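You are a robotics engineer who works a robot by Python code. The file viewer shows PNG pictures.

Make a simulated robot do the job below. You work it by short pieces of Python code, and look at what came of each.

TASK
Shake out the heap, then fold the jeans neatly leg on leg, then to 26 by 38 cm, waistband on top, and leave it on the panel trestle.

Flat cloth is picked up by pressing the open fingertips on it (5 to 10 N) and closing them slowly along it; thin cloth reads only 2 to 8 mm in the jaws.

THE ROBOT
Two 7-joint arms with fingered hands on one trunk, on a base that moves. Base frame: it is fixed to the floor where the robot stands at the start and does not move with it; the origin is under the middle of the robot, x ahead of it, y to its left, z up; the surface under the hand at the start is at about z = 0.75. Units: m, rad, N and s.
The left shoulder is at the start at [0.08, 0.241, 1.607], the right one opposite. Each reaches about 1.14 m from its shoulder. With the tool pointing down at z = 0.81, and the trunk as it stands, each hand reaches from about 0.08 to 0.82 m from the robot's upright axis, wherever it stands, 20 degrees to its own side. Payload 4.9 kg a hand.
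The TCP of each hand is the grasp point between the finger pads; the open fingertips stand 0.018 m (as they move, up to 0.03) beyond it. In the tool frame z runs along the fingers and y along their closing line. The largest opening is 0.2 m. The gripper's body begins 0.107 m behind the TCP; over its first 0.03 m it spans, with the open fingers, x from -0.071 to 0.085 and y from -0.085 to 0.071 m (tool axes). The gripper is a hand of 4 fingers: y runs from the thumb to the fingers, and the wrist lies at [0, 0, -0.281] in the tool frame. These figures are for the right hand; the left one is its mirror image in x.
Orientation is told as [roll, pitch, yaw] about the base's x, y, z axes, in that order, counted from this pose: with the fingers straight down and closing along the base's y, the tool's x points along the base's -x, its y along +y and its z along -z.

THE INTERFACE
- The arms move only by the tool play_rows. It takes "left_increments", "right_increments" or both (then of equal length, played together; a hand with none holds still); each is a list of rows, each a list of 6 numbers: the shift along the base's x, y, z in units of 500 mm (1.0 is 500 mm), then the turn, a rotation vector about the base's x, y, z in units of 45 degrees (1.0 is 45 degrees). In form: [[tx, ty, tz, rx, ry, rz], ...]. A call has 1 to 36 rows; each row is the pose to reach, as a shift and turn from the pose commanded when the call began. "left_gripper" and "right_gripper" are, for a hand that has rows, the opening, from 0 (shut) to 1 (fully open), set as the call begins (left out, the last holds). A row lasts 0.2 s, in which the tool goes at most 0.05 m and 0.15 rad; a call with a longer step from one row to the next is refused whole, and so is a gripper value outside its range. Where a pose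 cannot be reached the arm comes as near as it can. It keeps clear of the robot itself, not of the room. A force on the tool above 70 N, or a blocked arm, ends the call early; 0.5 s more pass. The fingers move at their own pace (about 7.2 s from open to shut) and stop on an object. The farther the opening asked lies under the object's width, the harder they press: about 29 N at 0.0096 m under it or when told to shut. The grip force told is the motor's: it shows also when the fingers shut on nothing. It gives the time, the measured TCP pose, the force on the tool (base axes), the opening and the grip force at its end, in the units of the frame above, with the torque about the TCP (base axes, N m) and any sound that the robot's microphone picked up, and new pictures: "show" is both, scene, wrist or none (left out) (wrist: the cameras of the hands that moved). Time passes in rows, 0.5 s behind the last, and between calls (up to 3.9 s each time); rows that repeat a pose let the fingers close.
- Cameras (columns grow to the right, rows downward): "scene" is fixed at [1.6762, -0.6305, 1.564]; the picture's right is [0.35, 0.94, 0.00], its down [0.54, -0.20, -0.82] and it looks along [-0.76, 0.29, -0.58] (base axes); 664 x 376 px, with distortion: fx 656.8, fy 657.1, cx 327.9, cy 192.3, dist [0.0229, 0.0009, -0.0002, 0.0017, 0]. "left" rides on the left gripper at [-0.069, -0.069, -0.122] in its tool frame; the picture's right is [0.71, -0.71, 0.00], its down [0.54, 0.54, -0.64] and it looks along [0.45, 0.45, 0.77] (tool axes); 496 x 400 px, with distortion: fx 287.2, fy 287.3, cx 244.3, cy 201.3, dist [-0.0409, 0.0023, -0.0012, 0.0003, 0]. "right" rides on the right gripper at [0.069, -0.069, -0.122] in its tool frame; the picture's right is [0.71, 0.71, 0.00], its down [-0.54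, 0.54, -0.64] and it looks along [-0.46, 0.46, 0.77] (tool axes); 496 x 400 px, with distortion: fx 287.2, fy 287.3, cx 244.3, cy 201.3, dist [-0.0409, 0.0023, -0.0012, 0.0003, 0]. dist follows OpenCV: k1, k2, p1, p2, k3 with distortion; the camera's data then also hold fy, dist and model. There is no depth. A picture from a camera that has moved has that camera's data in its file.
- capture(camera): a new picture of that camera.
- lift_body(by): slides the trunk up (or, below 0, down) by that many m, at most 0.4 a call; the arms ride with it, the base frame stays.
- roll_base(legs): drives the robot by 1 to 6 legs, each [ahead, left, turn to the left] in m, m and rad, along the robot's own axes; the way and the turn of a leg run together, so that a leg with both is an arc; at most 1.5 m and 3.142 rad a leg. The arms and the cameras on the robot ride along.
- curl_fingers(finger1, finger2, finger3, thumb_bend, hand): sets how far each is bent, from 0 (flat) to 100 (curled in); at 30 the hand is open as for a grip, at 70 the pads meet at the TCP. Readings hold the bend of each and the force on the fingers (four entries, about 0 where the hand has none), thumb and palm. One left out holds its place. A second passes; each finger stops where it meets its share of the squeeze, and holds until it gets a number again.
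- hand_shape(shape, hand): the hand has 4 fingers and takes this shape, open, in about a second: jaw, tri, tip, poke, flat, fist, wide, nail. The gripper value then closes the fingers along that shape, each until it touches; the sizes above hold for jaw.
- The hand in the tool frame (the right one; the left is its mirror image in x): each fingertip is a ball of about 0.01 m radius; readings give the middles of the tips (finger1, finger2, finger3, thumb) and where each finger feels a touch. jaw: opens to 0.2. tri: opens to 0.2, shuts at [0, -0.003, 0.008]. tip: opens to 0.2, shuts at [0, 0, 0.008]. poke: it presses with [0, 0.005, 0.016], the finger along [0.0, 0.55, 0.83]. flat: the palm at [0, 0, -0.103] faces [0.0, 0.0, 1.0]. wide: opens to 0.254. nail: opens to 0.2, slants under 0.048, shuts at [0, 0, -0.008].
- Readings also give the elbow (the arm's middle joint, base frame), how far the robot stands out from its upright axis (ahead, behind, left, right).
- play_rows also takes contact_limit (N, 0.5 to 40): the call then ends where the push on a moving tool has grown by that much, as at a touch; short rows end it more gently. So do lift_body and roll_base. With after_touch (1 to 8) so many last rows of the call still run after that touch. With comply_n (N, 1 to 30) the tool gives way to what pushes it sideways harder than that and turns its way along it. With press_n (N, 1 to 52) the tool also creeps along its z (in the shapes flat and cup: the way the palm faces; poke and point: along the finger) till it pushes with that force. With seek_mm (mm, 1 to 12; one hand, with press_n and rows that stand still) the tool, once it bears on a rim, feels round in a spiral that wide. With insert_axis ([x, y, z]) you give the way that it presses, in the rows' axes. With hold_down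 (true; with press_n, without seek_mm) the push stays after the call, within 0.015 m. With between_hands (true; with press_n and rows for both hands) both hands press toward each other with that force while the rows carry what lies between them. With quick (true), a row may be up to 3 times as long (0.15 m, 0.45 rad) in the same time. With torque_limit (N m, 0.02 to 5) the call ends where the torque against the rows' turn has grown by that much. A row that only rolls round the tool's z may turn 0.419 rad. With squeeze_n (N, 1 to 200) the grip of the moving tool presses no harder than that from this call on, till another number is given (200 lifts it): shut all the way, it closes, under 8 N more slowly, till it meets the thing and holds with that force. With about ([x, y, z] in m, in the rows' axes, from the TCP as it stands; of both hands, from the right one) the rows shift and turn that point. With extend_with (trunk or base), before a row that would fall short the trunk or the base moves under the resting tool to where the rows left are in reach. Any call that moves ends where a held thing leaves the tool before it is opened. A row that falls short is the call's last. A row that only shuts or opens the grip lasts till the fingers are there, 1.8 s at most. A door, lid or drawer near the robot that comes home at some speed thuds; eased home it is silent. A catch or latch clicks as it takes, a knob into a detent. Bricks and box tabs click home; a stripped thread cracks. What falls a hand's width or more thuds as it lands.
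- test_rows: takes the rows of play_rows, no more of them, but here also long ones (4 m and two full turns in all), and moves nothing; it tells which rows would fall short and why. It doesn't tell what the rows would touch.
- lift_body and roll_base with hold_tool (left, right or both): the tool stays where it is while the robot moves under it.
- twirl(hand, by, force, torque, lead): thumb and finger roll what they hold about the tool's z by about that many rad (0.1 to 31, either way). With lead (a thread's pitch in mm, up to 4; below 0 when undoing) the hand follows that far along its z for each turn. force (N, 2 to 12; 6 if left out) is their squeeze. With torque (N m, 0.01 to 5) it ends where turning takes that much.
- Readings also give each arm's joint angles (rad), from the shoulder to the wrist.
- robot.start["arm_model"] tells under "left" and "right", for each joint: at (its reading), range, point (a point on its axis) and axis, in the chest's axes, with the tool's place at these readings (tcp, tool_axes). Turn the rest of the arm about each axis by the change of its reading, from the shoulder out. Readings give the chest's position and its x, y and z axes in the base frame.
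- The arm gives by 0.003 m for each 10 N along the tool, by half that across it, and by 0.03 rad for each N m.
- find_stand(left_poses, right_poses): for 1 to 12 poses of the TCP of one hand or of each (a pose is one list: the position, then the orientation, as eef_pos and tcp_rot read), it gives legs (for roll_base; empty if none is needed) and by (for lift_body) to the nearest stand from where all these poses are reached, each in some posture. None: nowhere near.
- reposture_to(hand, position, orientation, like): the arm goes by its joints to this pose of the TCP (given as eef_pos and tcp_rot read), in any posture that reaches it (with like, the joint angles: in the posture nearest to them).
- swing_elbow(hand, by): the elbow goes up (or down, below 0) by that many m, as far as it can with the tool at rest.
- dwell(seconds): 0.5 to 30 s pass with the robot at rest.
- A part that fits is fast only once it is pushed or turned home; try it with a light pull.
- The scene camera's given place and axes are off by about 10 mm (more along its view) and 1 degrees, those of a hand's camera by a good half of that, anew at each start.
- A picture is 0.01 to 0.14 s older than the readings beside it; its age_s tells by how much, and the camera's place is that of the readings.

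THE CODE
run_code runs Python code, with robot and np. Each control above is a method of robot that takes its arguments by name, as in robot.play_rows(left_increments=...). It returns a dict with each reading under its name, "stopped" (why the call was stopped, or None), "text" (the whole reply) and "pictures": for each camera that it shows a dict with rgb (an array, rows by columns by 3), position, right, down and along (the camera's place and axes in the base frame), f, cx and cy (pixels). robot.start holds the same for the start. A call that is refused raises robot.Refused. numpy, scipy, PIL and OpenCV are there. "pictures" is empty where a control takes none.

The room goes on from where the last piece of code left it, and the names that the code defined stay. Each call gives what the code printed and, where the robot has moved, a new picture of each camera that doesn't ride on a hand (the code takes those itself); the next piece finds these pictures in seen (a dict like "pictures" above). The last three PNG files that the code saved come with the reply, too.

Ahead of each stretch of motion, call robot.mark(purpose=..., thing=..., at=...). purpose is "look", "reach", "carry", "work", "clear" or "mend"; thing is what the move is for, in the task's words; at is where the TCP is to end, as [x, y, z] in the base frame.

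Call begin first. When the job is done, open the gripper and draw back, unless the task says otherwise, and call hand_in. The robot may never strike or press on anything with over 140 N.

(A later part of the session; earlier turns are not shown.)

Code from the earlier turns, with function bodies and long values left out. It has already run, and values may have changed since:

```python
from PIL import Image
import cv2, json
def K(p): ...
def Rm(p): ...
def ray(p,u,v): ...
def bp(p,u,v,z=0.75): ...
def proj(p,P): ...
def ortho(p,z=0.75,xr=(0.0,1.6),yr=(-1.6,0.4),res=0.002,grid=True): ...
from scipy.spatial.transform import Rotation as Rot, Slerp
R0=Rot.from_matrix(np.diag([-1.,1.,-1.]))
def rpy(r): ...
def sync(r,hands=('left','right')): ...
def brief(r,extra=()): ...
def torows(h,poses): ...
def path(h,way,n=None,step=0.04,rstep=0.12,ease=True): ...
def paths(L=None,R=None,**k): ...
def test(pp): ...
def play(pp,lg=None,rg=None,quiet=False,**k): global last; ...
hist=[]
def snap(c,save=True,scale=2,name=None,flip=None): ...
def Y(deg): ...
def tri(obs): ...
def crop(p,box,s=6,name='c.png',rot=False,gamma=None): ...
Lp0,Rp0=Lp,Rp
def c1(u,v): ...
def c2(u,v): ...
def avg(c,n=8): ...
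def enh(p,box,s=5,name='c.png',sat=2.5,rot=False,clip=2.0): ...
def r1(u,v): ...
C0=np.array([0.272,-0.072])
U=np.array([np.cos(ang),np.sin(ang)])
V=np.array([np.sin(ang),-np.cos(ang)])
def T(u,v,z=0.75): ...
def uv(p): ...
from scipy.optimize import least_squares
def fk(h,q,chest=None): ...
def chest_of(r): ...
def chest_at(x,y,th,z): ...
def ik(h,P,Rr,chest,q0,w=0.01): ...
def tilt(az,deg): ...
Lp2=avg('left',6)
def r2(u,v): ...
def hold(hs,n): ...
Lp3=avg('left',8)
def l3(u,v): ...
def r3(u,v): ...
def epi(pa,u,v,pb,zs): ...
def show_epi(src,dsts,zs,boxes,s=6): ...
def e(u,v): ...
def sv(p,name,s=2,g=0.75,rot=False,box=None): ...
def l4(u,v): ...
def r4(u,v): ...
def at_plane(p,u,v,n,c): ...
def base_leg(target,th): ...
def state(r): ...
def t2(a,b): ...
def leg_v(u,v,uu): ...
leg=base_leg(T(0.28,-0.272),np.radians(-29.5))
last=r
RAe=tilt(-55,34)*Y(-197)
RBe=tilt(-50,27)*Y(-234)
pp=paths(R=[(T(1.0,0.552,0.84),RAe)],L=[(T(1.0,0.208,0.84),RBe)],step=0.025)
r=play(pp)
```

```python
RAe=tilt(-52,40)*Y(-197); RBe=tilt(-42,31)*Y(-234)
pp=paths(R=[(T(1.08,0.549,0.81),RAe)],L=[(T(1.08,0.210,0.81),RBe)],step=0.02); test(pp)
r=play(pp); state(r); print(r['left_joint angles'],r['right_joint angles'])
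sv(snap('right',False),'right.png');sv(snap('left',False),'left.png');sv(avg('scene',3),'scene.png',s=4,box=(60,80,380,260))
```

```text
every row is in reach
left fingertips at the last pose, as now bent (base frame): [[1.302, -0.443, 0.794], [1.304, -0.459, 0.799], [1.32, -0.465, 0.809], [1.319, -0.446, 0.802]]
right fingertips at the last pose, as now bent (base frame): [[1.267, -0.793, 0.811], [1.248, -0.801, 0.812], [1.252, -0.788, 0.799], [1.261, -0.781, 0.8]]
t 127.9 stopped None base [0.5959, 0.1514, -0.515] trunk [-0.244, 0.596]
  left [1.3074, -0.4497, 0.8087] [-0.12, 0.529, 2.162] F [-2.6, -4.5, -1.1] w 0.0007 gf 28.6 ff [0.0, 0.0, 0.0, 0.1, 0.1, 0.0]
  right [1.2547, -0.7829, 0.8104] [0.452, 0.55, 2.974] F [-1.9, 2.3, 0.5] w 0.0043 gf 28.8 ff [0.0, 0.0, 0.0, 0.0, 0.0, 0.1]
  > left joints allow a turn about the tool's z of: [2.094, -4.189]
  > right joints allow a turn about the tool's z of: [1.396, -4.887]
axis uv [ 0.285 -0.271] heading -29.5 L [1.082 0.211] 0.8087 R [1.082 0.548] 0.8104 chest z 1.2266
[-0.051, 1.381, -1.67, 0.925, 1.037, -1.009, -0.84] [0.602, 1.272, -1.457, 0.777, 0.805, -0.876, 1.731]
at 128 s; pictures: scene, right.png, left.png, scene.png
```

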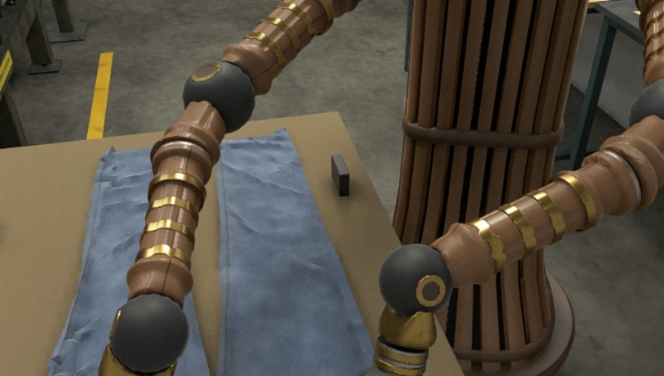

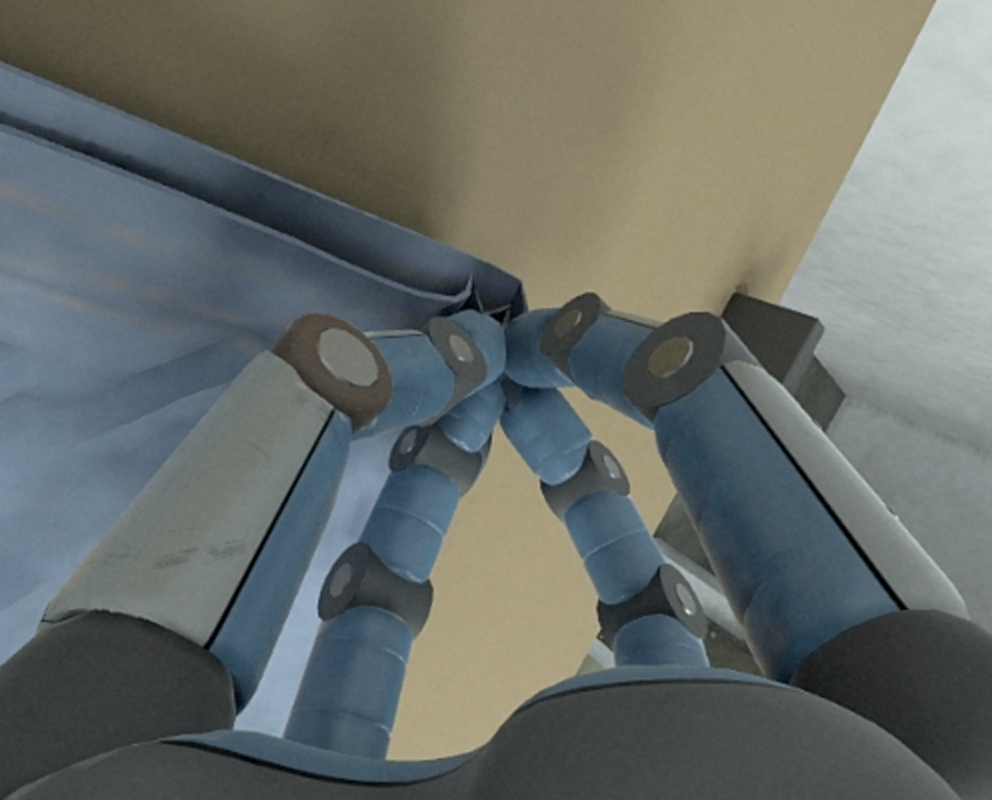

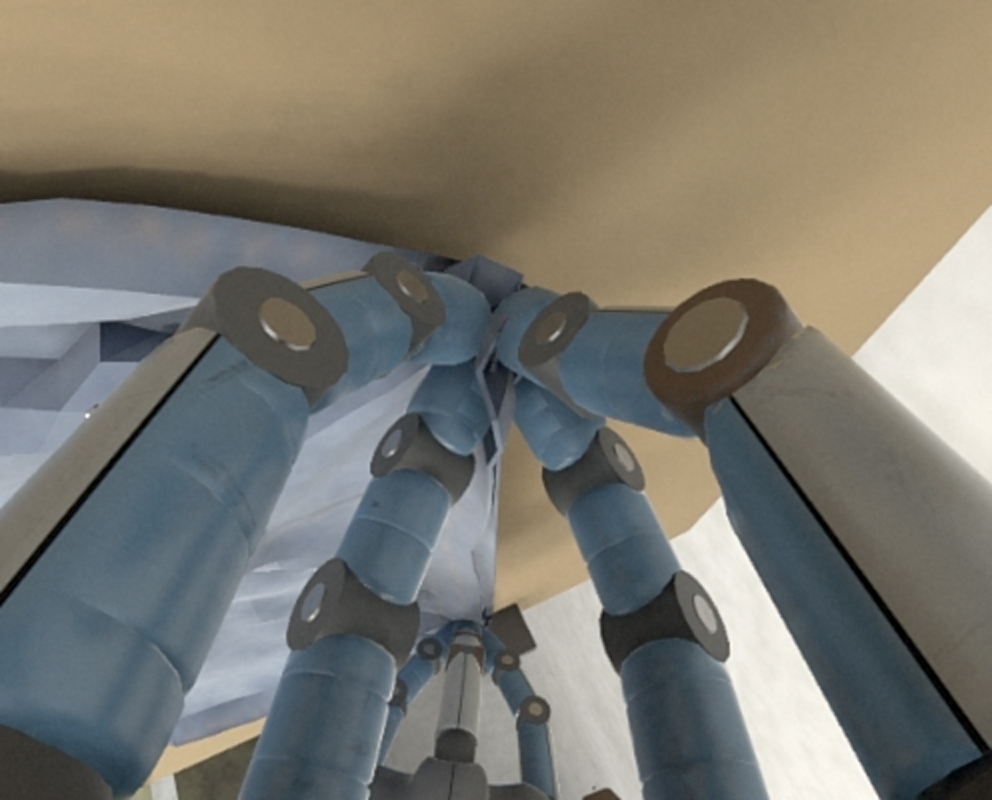

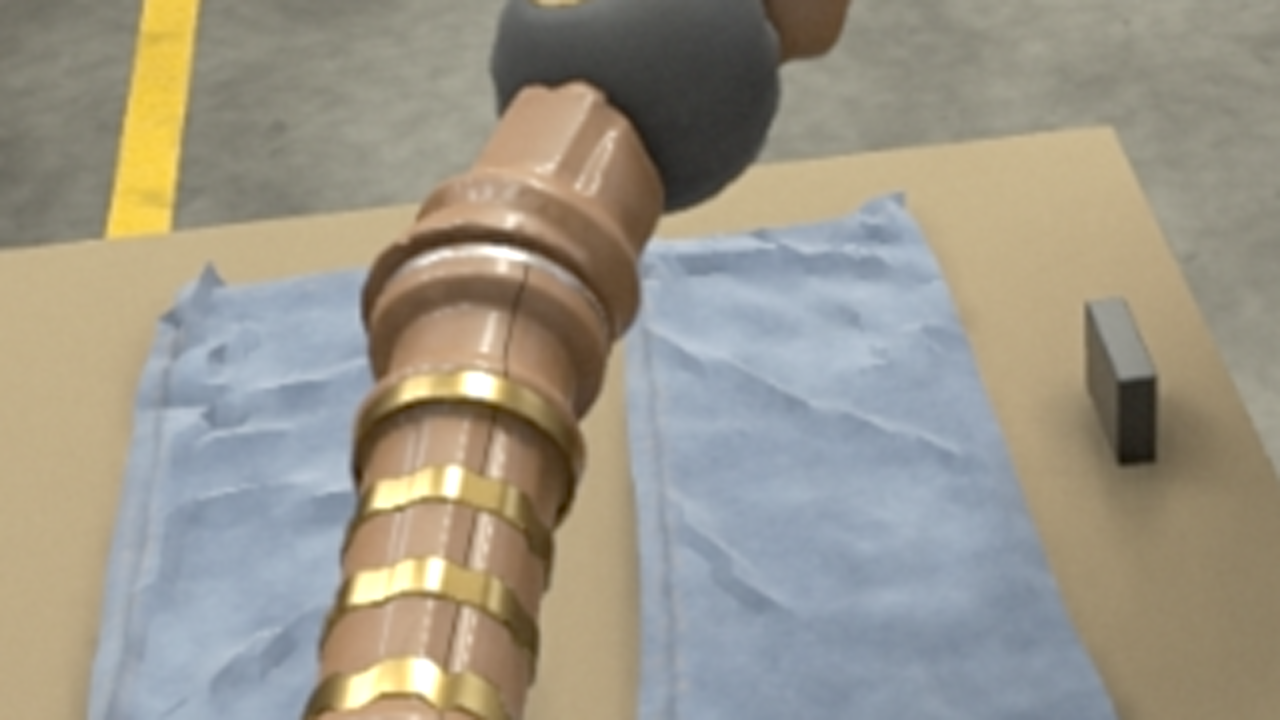

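```python
pp=paths(R=[(T(1.088,0.551,0.79),RAe)],L=[(T(1.088,0.209,0.785),RBe)],n=3); test(pp)
r=play(pp,quiet=True)
robot.mark(purpose='clear',thing='the waistband of the jeans',at=list(T(1.0,0.3,1.0)))
p1=hold(['left','right'],5)
p2=paths(R=[(T(1.10,0.553,0.81),RAe),(T(1.08,0.545,0.87),RAe)],L=[(T(1.105,0.205,0.805),RBe),(T(1.10,0.205,0.87),RBe)],step=0.015)
pp={h:p1[h]+p2[h] for h in p1}; test(pp)
r=play(pp,lg=0.3,rg=0.3); state(r)
sv(snap('right',False),'right.png');sv(snap('left',False),'left.png')
```

```text
every row is in reach
left fingertips at the last pose, as now bent (base frame): [[1.311, -0.442, 0.769], [1.312, -0.459, 0.774], [1.328, -0.465, 0.784], [1.327, -0.446, 0.777]]
right fingertips at the last pose, as now bent (base frame): [[1.274, -0.796, 0.791], [1.256, -0.804, 0.792], [1.259, -0.792, 0.779], [1.269, -0.785, 0.78]]
every row is in reach
left fingertips at the last pose, as now bent (base frame): [[1.324, -0.44, 0.854], [1.324, -0.457, 0.859], [1.341, -0.463, 0.869], [1.34, -0.444, 0.862]]
right fingertips at the last pose, as now bent (base frame): [[1.267, -0.789, 0.87], [1.249, -0.797, 0.872], [1.252, -0.784, 0.859], [1.262, -0.777, 0.86]]
t 133.3 stopped None base [0.5959, 0.1514, -0.515] trunk [-0.245, 0.595]
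  left [1.3284, -0.4466, 0.8689] [-0.12, 0.529, 2.162] F [-0.8, -0.6, -2.3] w 0.0601 gf 0.1 ff [0.0, 0.0, 0.0, 0.1, 0.0, 0.0]
  right [1.2549, -0.7798, 0.8692] [0.454, 0.55, 2.976] F [-0.2, -2.4, 0.0] w 0.0605 gf 0.0 ff [0.1, 0.0, 0.1, 0.1, 0.1, 0.1]
  > left joints allow a turn about the tool's z of: [2.094, -4.189]
  > right joints allow a turn about the tool's z of: [1.396, -4.887]
axis uv [ 0.285 -0.271] heading -29.5 L [1.102 0.205] 0.8689 R [1.082 0.545] 0.8692 chest z 1.2264
at 133 s; pictures: scene, right.png, left.png
```

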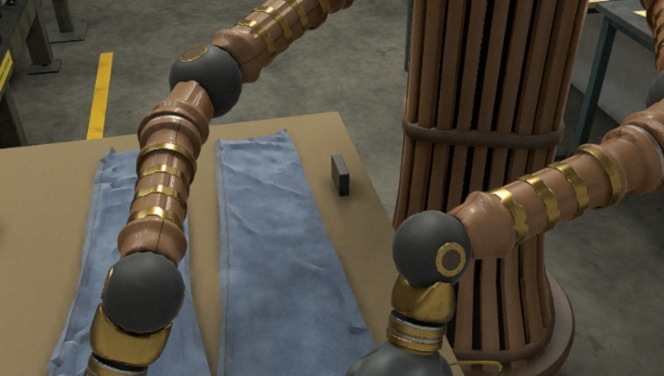

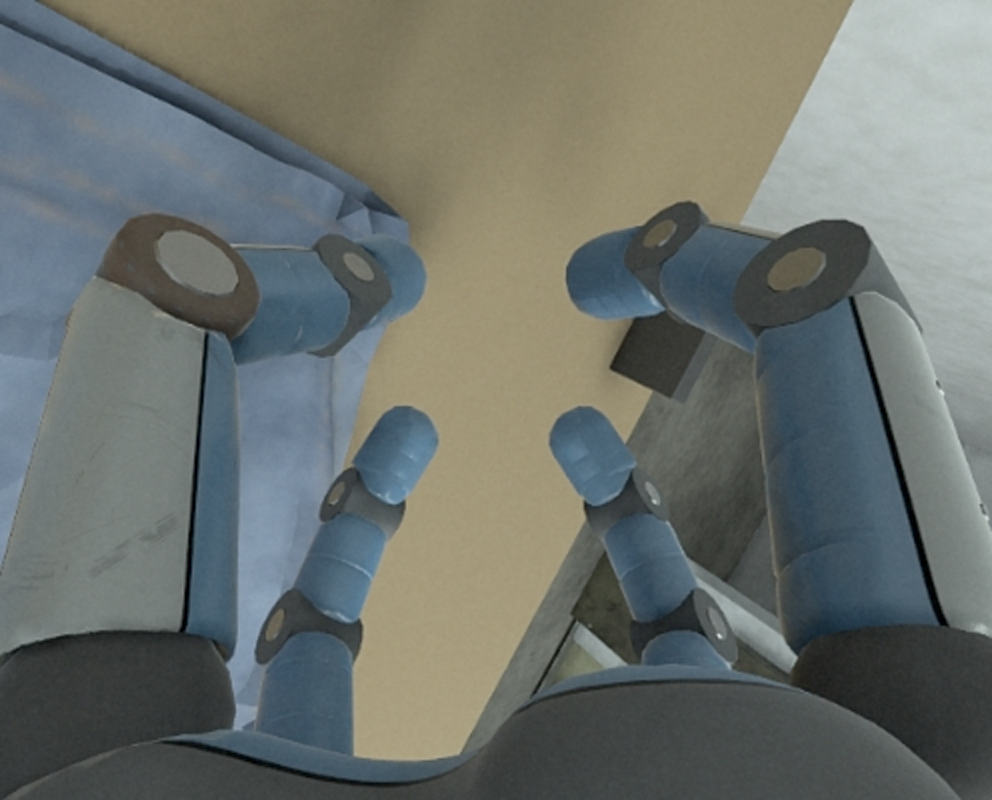

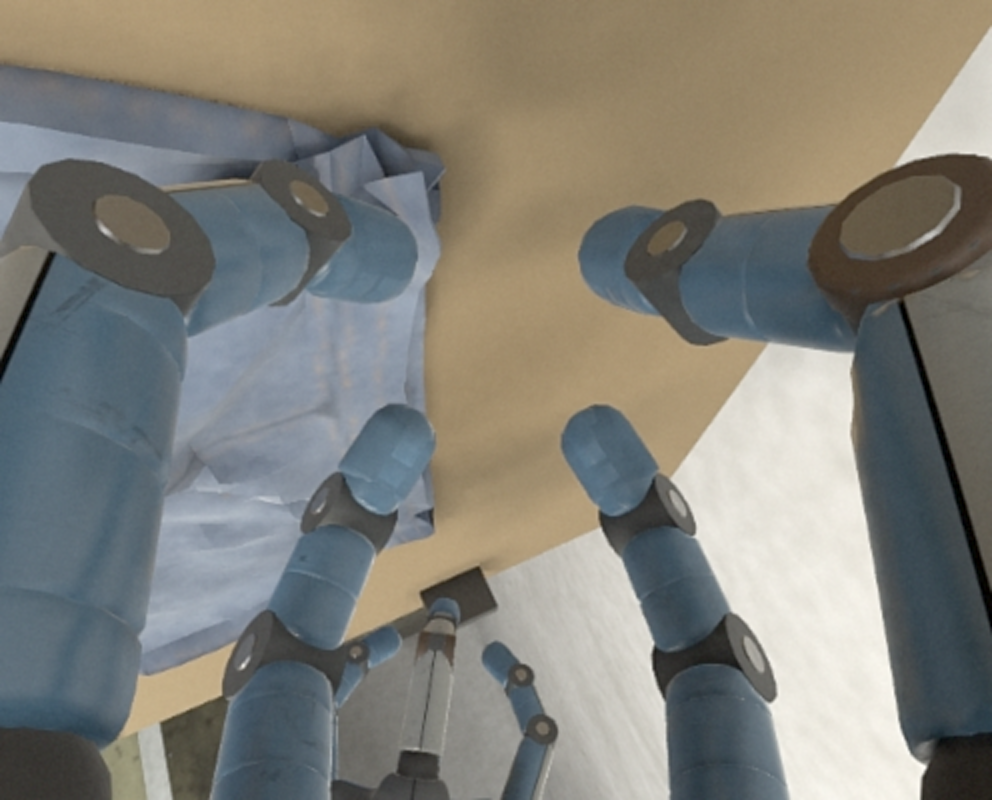

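```python
RL=Y(-245); RR=Y(-140)
pp=paths(L=[(T(1.02,0.14,1.08),RL)],R=[(T(0.80,0.42,1.08),RR)]); test(pp); print(len(pp['left']))
robot.mark(purpose='reach',thing='the far waist corner and far hem of the jeans',at=list(T(1.02,0.14,1.08)))
r=play(pp,lg=0.45,rg=0.45); state(r); print(r['left_joint angles'],r['right_joint angles'])
Rp6=avg('right',4); Lp6=avg('left',4); sv(Rp6,'right.png');sv(Lp6,'left.png')
```

```text
every row is in reach
left fingertips at the last pose, as now bent (base frame): [[1.242, -0.335, 1.071], [1.223, -0.388, 1.071], [1.277, -0.407, 1.071], [1.296, -0.354, 1.071]]
right fingertips at the last pose, as now bent (base frame): [[1.029, -0.587, 1.071], [1.025, -0.643, 1.071], [0.968, -0.639, 1.07], [0.973, -0.582, 1.071]]
11
t 136.6 stopped None base [0.5959, 0.1514, -0.515] trunk [-0.245, 0.595]
  left [1.2589, -0.3701, 1.0796] [0.0, -0.005, 2.005] F [0.0, -1.1, -2.1] w 0.0893 gf 0.1 ff [0.0, 0.1, 0.0, 0.0, 0.0, 0.0]
  right [0.9978, -0.6126, 1.0795] [0.002, -0.003, -2.44] F [0.2, -1.0, 0.3] w 0.0896 gf 0.0 ff [0.0, 0.0, 0.0, 0.0, 0.1, 0.1]
  > left joints allow a turn about the tool's z of: [1.571, -4.363]
  > right joints allow a turn about the tool's z of: [2.269, -3.665]
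axis uv [ 0.285 -0.271] heading -29.5 L [1.021 0.14 ] 1.0796 R [0.801 0.42 ] 1.0795 chest z 1.2272
[-0.166, 1.698, -1.426, 0.597, 1.522, -1.758, -1.422] [1.037, 1.667, -1.374, 1.473, 1.641, -1.773, 0.806]
at 137 s; pictures: scene, right.png, left.png
```

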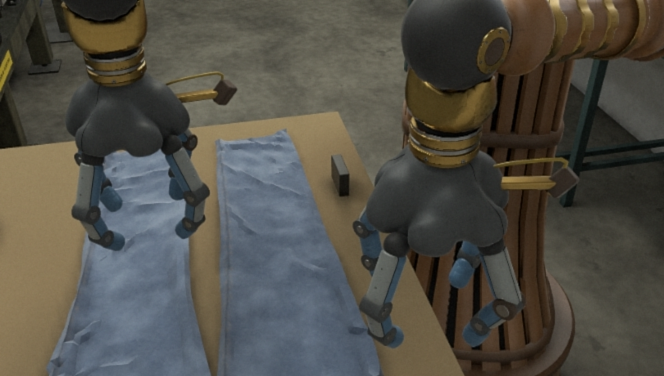

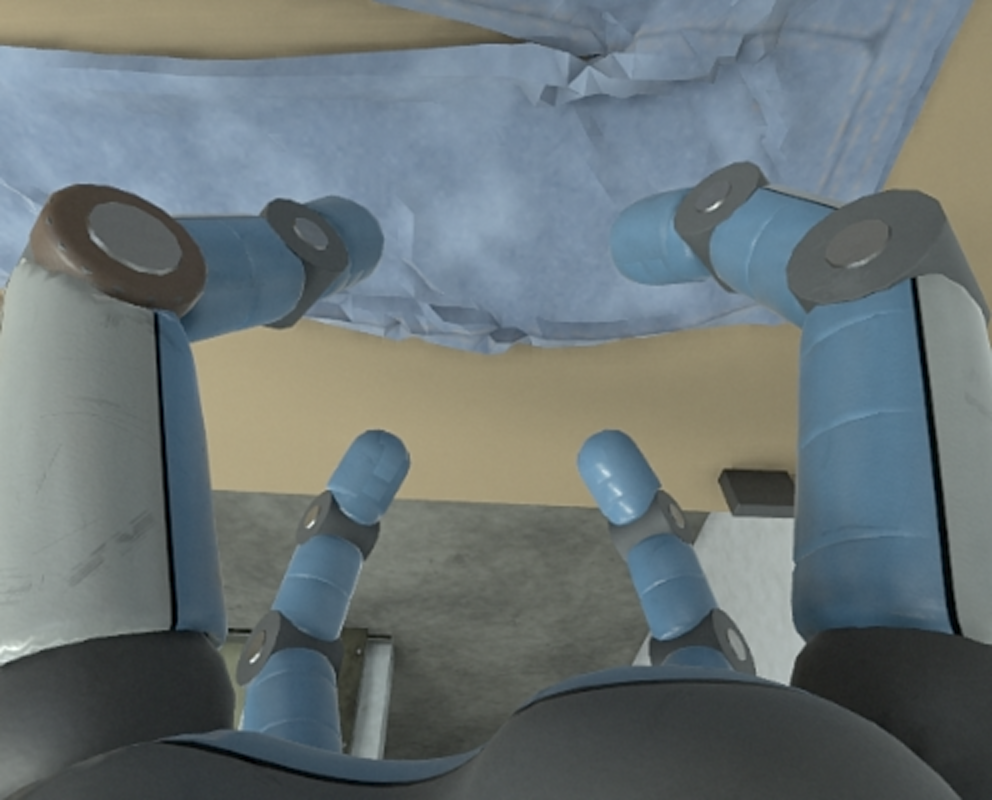

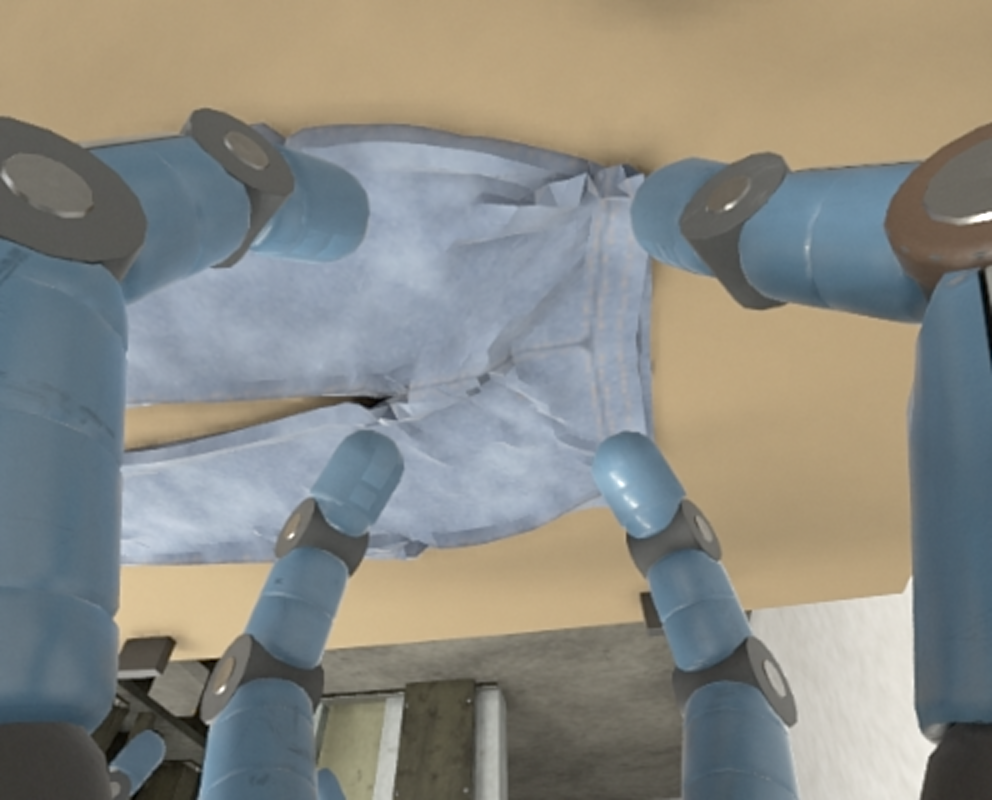

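```python
def orth(p,z=0.757,ur=(-0.05,1.30),vr=(-0.03,0.89),res=0.001,grid=0.1,g=0.8):
    us=np.arange(ur[0],ur[1],res); vs=np.arange(vr[0],vr[1],res)
    Uu,Vv=np.meshgrid(us,vs); XY=C0+Uu.reshape(-1,1)*U+Vv.reshape(-1,1)*V
    q=proj(p,np.c_[XY,np.full(len(XY),z)]).reshape(Uu.shape+(2,)).astype(np.float32)
    src=p.get('f32',p['rgb'].astype(np.float32))
    im=cv2.remap(src,q[...,0],q[...,1],cv2.INTER_CUBIC); im=(np.clip(im/200.,0,1)**g*255).astype(np.uint8)
    if grid:
        for u_ in np.arange(np.ceil(ur[0]/grid)*grid,ur[1],grid):
            c=int(round((u_-ur[0])/res))
            if c<im.shape[1]: im[::5,c]=(255,0,0); cv2.putText(im,f'{u_:.2f}',(c+2,12),0,0.4,(255,0,0),1)
        for v_ in np.arange(np.ceil(vr[0]/grid)*grid,vr[1],grid):
            c=int(round((v_-vr[0])/res))
            if c<im.shape[0]: im[c,::5]=(255,0,0); cv2.putText(im,f'{v_:.2f}',(2,c-2),0,0.4,(255,0,0),1)
    return im
S6=avg('scene',4)
for n,p in [('o1',S6),('o2',Lp6),('o3',Rp6)]: Image.fromarray(orth(p)).save(n+'.png')
```

```text
at 137 s; pictures: o1.png, o2.png, o3.png
```

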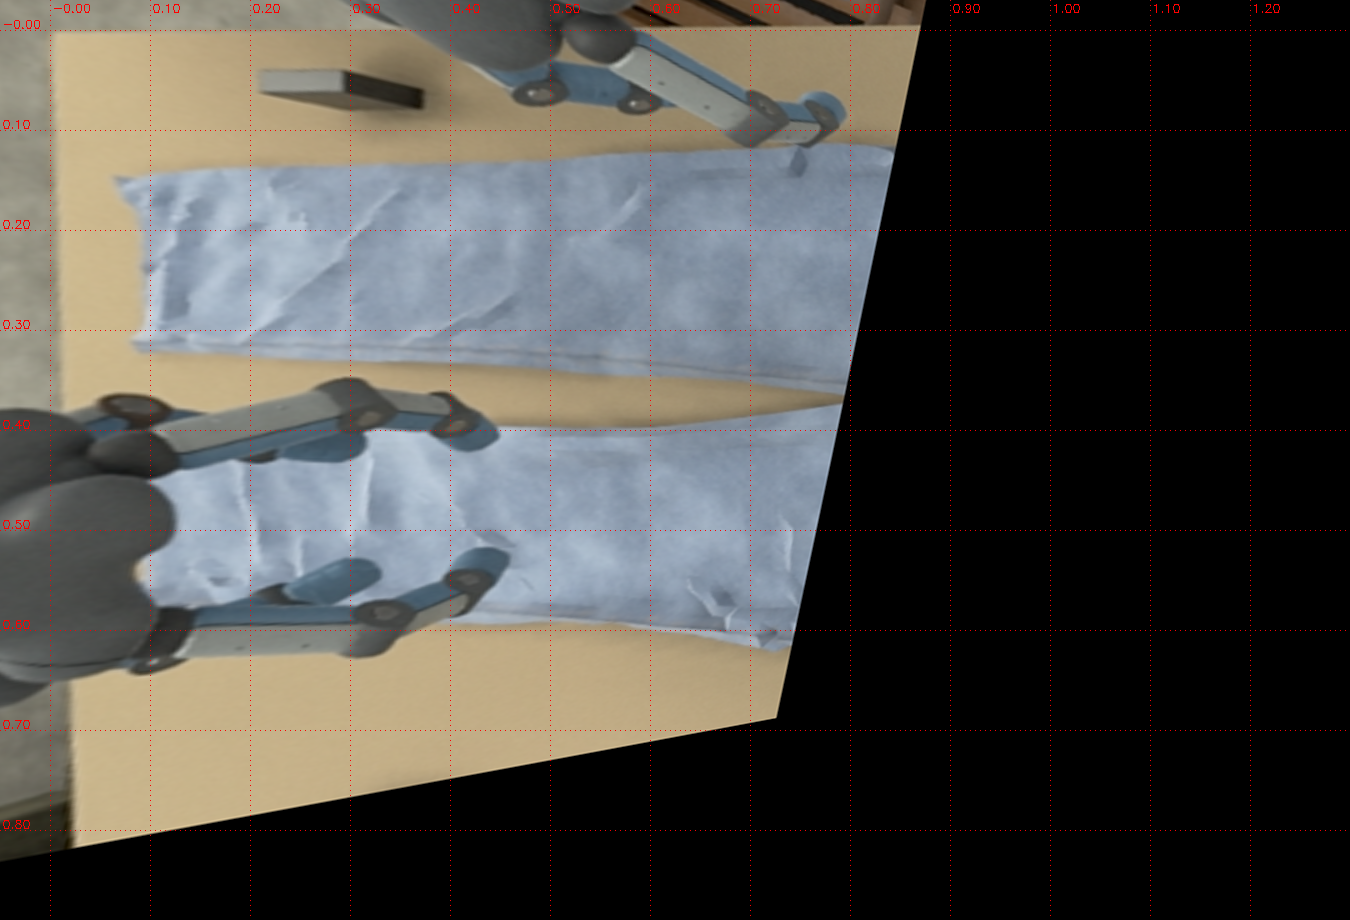

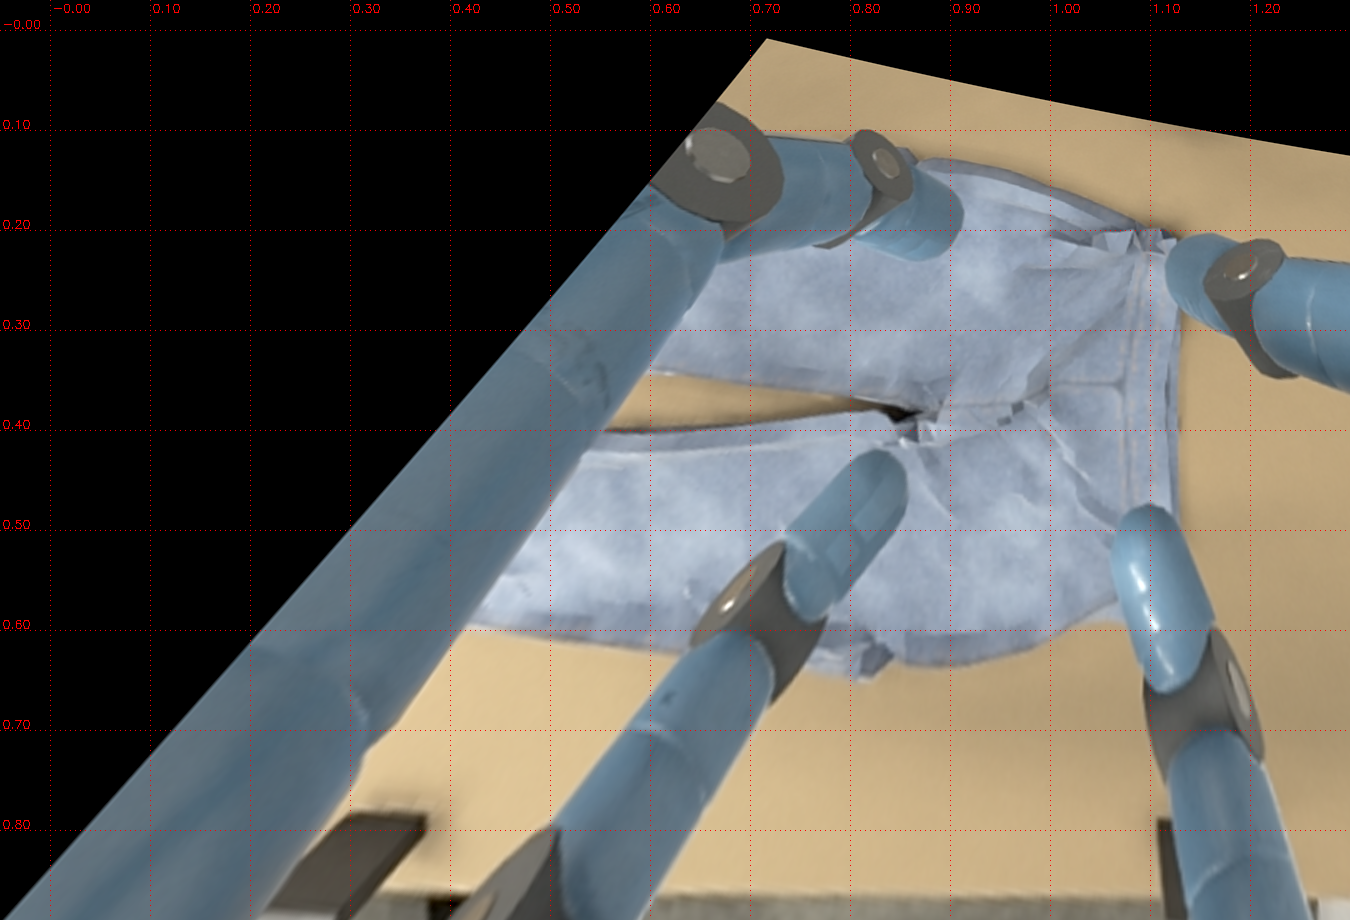

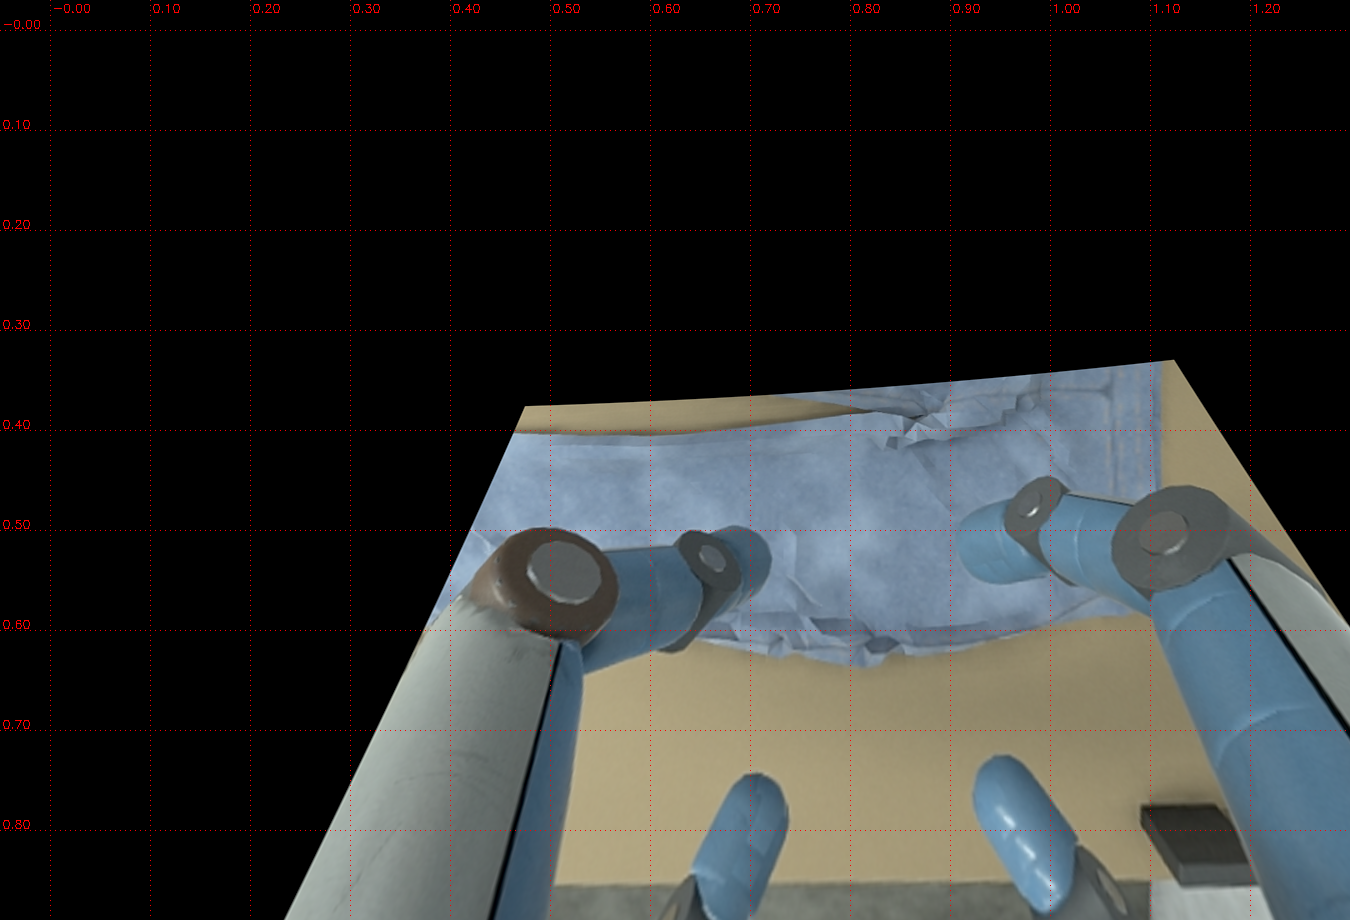

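```python
from scipy.ndimage import map_coordinates
views=[]
for c,p in [('left',robot.start['pictures'].get('left'))]+[('left',Lp0),('right',Rp0)]+hist:
    if p is None: continue
    if any(c==c2_ and np.linalg.norm(np.array(p['position'])-q['position'])<0.005 and np.linalg.norm(np.array(p['along'])-q['along'])<0.01 for c2_,q in views): continue
    views.append((c,p))
print(len(views))
cal={c:np.zeros(6) for c in ('left','right','scene')}
def corr(c,p,x=None):
    x=cal[c] if x is None else x
    q=dict(p); M=Rm(p); q['position']=np.array(p['position'])+M.T@x[:3]; M2=Rot.from_rotvec(x[3:]).as_matrix()@M
    q['right'],q['down'],q['along']=M2; return q
tab=np.array([0.272,-0.072,np.radians(-9),1.48,0.86])
def edges(t):
    u_=np.array([np.cos(t[2]),np.sin(t[2]),0]); v_=np.array([np.sin(t[2]),-np.cos(t[2]),0]); o=np.array([t[0],t[1],0.75])
    return [(o,u_,t[3],v_),(o+v_*t[4],u_,t[3],-v_),(o,v_,t[4],u_),(o+u_*t[3],v_,t[4],-u_)]
def detect(W):
    obs=[]
    for vi,(c,p) in enumerate(views):
        q=corr(c,p); a=cv2.GaussianBlur(p['rgb'].astype(np.float32),(0,0),0.6); H,Wd=a.shape[:2]
        for ei,(o,d,Ln,nin) in enumerate(edges(tab)):
            if (np.array(q['position'])-o)@nin<-0.02: continue
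            s=np.arange(0.03,Ln-0.03,0.015); P=o+s[:,None]*d; x=proj(q,P); x2=proj(q,P+0.004*d); xi=proj(q,P+0.01*nin)
            for k in range(len(s)):
                if not(W+6<x[k,0]<Wd-W-6 and W+6<x[k,1]<H-W-6): continue
                t=x2[k]-x[k]; t/=np.linalg.norm(t); n=np.array([-t[1],t[0]]); n*=np.sign(n@(xi[k]-x[k]))
                o_=np.arange(-W-3,W+3.01,0.25); pts=x[k]+o_[:,None]*n
                col=np.stack([map_coordinates(a[...,j],[pts[:,1],pts[:,0]],order=1) for j in range(3)],1)
                ins=col[-8:].mean(0); out=col[:8].mean(0)
                ch=lambda z:(z[0]+z[1]-2*z[2])/(z.sum()+1)
                if not(0.2<ch(ins)<0.42 and (ins[0]-ins[1])/(ins[0]+ins[1])<0.12 and -0.05<ch(out)<0.15): continue
                dd=ins-out; f=(col-out)@dd/(dd@dd)
                if np.linalg.norm(dd)<25: continue
                j=np.where((f[:-1]<0.5)&(f[1:]>=0.5))[0]
                if len(j)!=1 or j[0]<8 or j[0]>len(f)-10: continue
                j=j[0]
                if f[j-8]>0.2 or f[j+8]<0.8 or abs(f[:j-7]).max()>0.35: continue
                oo=o_[j]+0.25*(0.5-f[j])/(f[j+1]-f[j]); px=x[k]+oo*n
                qn=cv2.undistortPoints(np.array([[px]],float),K(p),np.array(p['dist'],float))[0,0]
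                obs.append((vi,ei,qn[0],qn[1]))
    return np.array(obs)
def resid(x,obs,prior=True):
    t=x[:5]; E=edges(t); out=[]
    for vi in np.unique(obs[:,0]).astype(int):
        c,p=views[vi]; q=corr(c,p,x[5+6*('left','right','scene').index(c):][:6]); M=Rm(q)
        for ei in range(4):
            m=(obs[:,0]==vi)&(obs[:,1]==ei)
            if m.sum()<1: continue
            o,d,_,_=E[ei]; n=M@np.cross(o-q['position'],d); n/=np.linalg.norm(n[:2])
            out.append((obs[m,2]*n[0]+obs[m,3]*n[1]+n[2])*p['f']/0.6/np.sqrt(max(1,m.sum()/4)))
    out=np.concatenate(out)
    sg=np.r_[[0.004]*3,[0.008]*3,[0.004]*3,[0.008]*3,[0.008]*3,[0.014]*3]
    return np.r_[out,x[5:]/sg] if prior else out
for W in (11,6,4):
    obs=detect(W); x0=np.r_[tab,cal['left'],cal['right'],cal['scene']]
    s=least_squares(resid,x0,args=(obs,),loss='soft_l1',x_scale=0.01); tab=s.x[:5]
    for i,c in enumerate(('left','right','scene')): cal[c]=s.x[5+6*i:11+6*i]
    print(W,len(obs),np.median(abs(resid(x0,obs,False))).round(3),np.median(abs(resid(s.x,obs,False))).round(3),tab.round(4),np.degrees(tab[2]))
print({c:cal[c].round(4) for c in cal}); print([(views[int(v)][0],int((obs[:,0]==v).sum())) for v in np.unique(obs[:,0])])
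```

```text
30
11 722 1.44 0.125 [ 0.2816 -0.0776 -0.1579  1.4601  0.8598] -9.0469971144635
6 843 0.109 0.107 [ 0.2811 -0.0785 -0.1571  1.4581  0.8591] -9.003286261593868
4 897 0.099 0.106 [ 0.2819 -0.0789 -0.1574  1.4563  0.8584] -9.01620971978163
{'left': array([-0.0021,  0.0007,  0.0116, -0.0035,  0.0031,  0.0048]), 'right': array([-0.0025,  0.0023, -0.0082, -0.0019, -0.0073, -0.0034]), 'scene': array([-0.0039,  0.003 ,  0.0004,  0.0052, -0.0002, -0.0156])}
[('left', 1), ('left', 49), ('right', 118), ('scene', 26), ('right', 68), ('right', 2), ('left', 11), ('right', 8), ('right', 36), ('left', 105), ('right', 32), ('left', 36), ('left', 1), ('right', 62), ('left', 67), ('left', 21), ('left', 16), ('left', 16), ('right', 21), ('left', 18), ('right', 19), ('left', 22), ('right', 30), ('left', 41), ('right', 24), ('left', 47)]
at 137 s; pictures: none, as the robot has not moved
```

```python
print(uv(tab[:2]))
def cp(c,p): return corr(c,p)
def avgc(c,n=4): return corr(c,avg(c,n))
L6,R6,S6c=corr('left',Lp6),corr('right',Rp6),corr('scene',S6)
ims=[]
for h,p in (('left',L6),('right',R6)):
    a=cv2.resize(p['rgb'],None,fx=1.5,fy=1.5,interpolation=cv2.INTER_CUBIC); Rt=rpy(last[h+'_tcp_rot'])*R0
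    for t_ in last[h+'_fingertips']:
        P=np.array(last[h+'_eef_pos'])+Rt.apply(t_); q=proj(p,P)[0]; cv2.circle(a,tuple(int((x+0.5)*1.5) for x in q),int(1.5*287*0.01/np.linalg.norm(P-p['position'])),(255,0,0),1)
    ims.append(a)
Image.fromarray(np.hstack(ims)).save('c1.png')
a=orth(L6,ur=(0.4,1.3),vr=(0.05,0.87)).astype(float); b=orth(R6,ur=(0.4,1.3),vr=(0.05,0.87)).astype(float)
Image.fromarray(np.where(b.sum(2,keepdims=True)>300,(a+b)/2,a).astype(np.uint8)).save('o2.png')
for p,a,z in [(Lp2,(688,175),0),(Lp2,(362,300),0),(Lp3,(645,120),0),(Lp3,(388,226),0),(Lp0,(616,155),0),(Lp0,(381,99),0),(Lp2,(308,98),0),(Lp2,(325,113),0),(Lp3,(352,61),0),(Lp3,(364,72),0)]:
    print(a,z,uv(bp(corr('left',p),a[0]/2,a[1]/2,z)).round(3))
```

```text
[0.01088604 0.00524979]
(688, 175) 0 [ 0.685 -0.373]
(362, 300) 0 [0.458 0.305]
(645, 120) 0 [ 0.681 -0.375]
(388, 226) 0 [0.455 0.302]
(616, 155) 0 [ 0.677 -0.385]
(381, 99) 0 [0.503 0.144]
(308, 98) 0 [0.124 0.068]
(325, 113) 0 [0.16  0.065]
(352, 61) 0 [0.125 0.07 ]
(364, 72) 0 [0.159 0.066]
at 137 s; pictures: c1.png, o2.png
```

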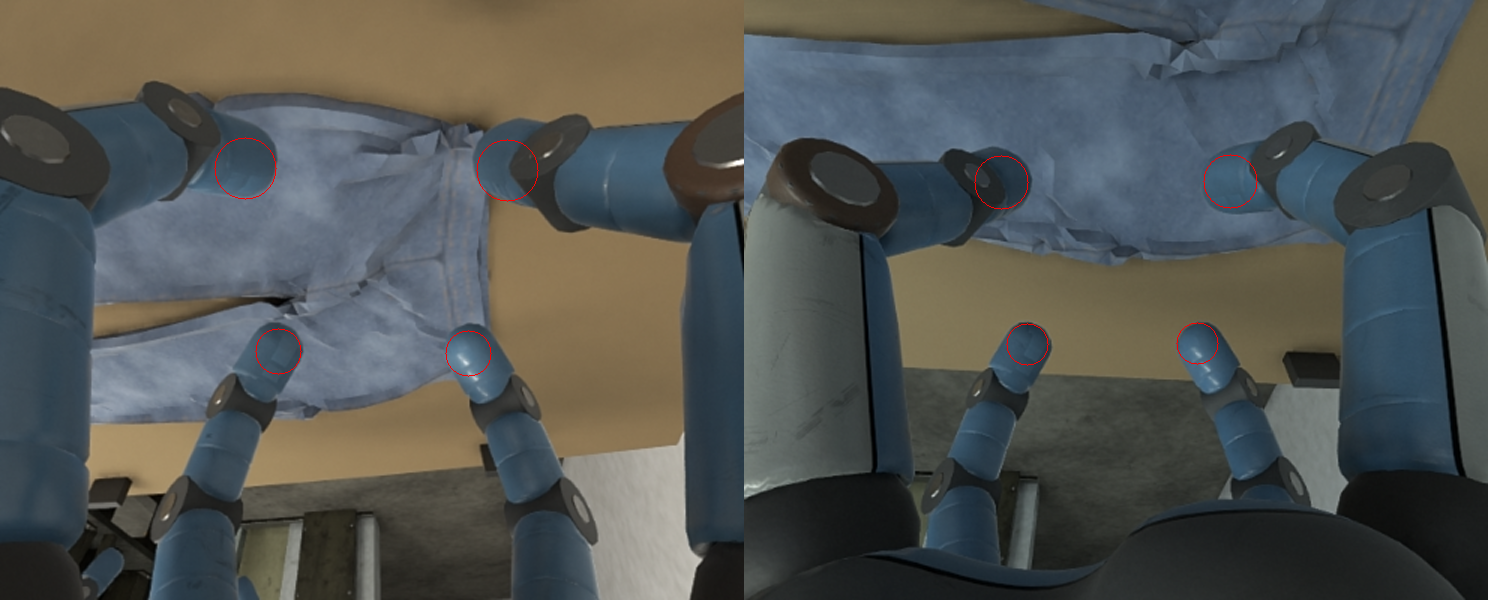

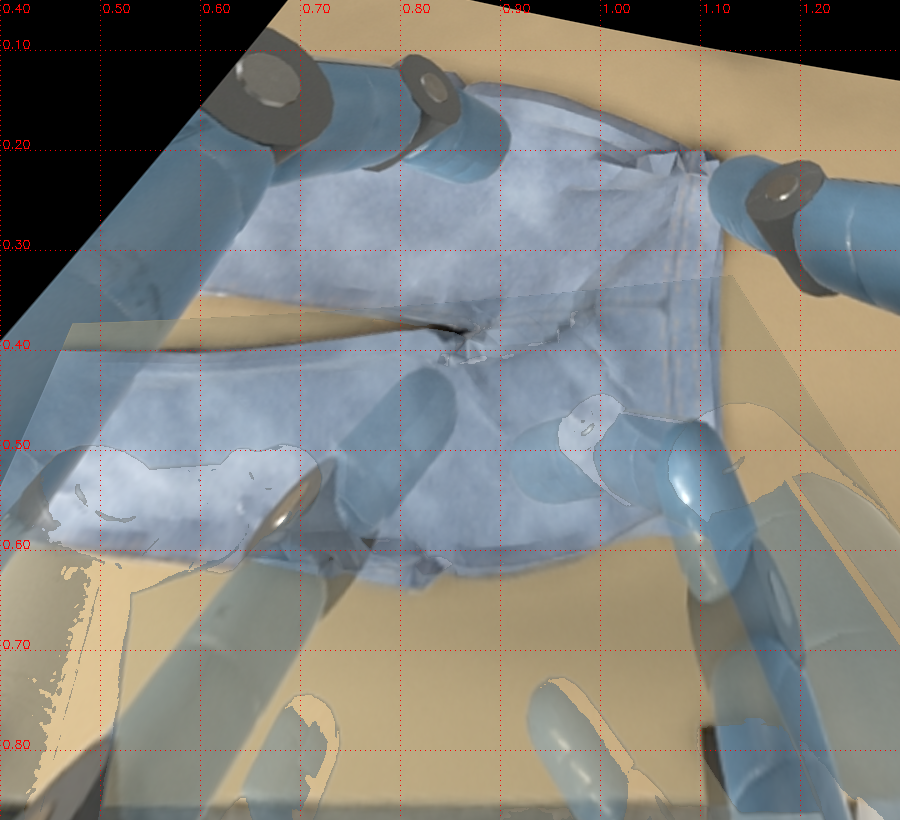

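```python
robot.mark(purpose='reach',thing='the far hem and far waist corner of the jeans',at=list(T(0.15,0.58,1.08)))
leg=base_leg(T(0.288,-0.255),np.radians(-77)); print(leg)
r=robot.roll_base(legs=[leg],hold_tool='left'); last=r; sync(r); brief(r); state(r)
if not r['stopped']:
    leg=base_leg(T(0.29,-0.246),np.radians(-117)); print(leg)
    r=robot.roll_base(legs=[leg],hold_tool='both'); last=r; sync(r); brief(r,('elbow','joint angles')); state(r)
R7=avgc('right'); S7=avgc('scene'); sv(R7,'right.png'); Image.fromarray(orth(S7,ur=(-0.05,0.9),vr=(-0.03,0.75))).save('o1.png')
```

```text
[0.013957943342553222, -0.009849884892506546, -0.8289035240356338]
t 143.7 stopped None base [0.5954, 0.1387, -1.338] trunk [-0.245, 0.595]
  left [1.2621, -0.3634, 1.0796] [0.002, -0.002, 2.009] F [-1.5, -0.8, -1.6] w 0.0893 gf 0.0 ff [0.0, 0.0, 0.0, 0.0, 0.0, 0.0]
  right [0.3095, -0.6797, 1.0799] [0.003, -0.005, 3.021] F [-0.7, -1.1, 0.0] w 0.0896 gf 0.2 ff [0.0, 0.0, 0.1, 0.0, 0.0, 0.0]
axis uv [ 0.286 -0.259] heading -76.7 L [1.023 0.133] 1.0796 R [0.132 0.594] 1.0799 chest z 1.2266
[0.01309050084863682, 0.0031233345800224877, -0.7040352248333654]
t 147.1 stopped None base [0.5936, 0.1324, -1.693] trunk [-0.245, 0.595]
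  left [1.262, -0.3641, 1.0786] [0.002, -0.003, 2.009] F [-1.7, 0.1, -1.0] w 0.0893 gf 0.0 ff [0.0, 0.0, 0.0, 0.1, 0.0, 0.0] [1.275, 0.034, 1.23] [1.799, 1.546, -1.244, 1.815, 1.628, -1.89, -0.991]
  right [0.3085, -0.6791, 1.0794] [0.0, -0.002, 3.019] F [-1.5, 0.3, 0.5] w 0.0896 gf 0.1 ff [0.1, 0.0, 0.0, 0.1, 0.0, 0.1] [0.128, -0.307, 1.285] [0.487, 1.686, -1.417, 1.148, 1.611, -1.754, 0.677]
  > cut short: leg 1
axis uv [ 0.286 -0.252] heading -97.0 L [1.024 0.134] 1.0786 R [0.131 0.594] 1.0794 chest z 1.2274
at 147 s; pictures: scene, right.png, o1.png
```

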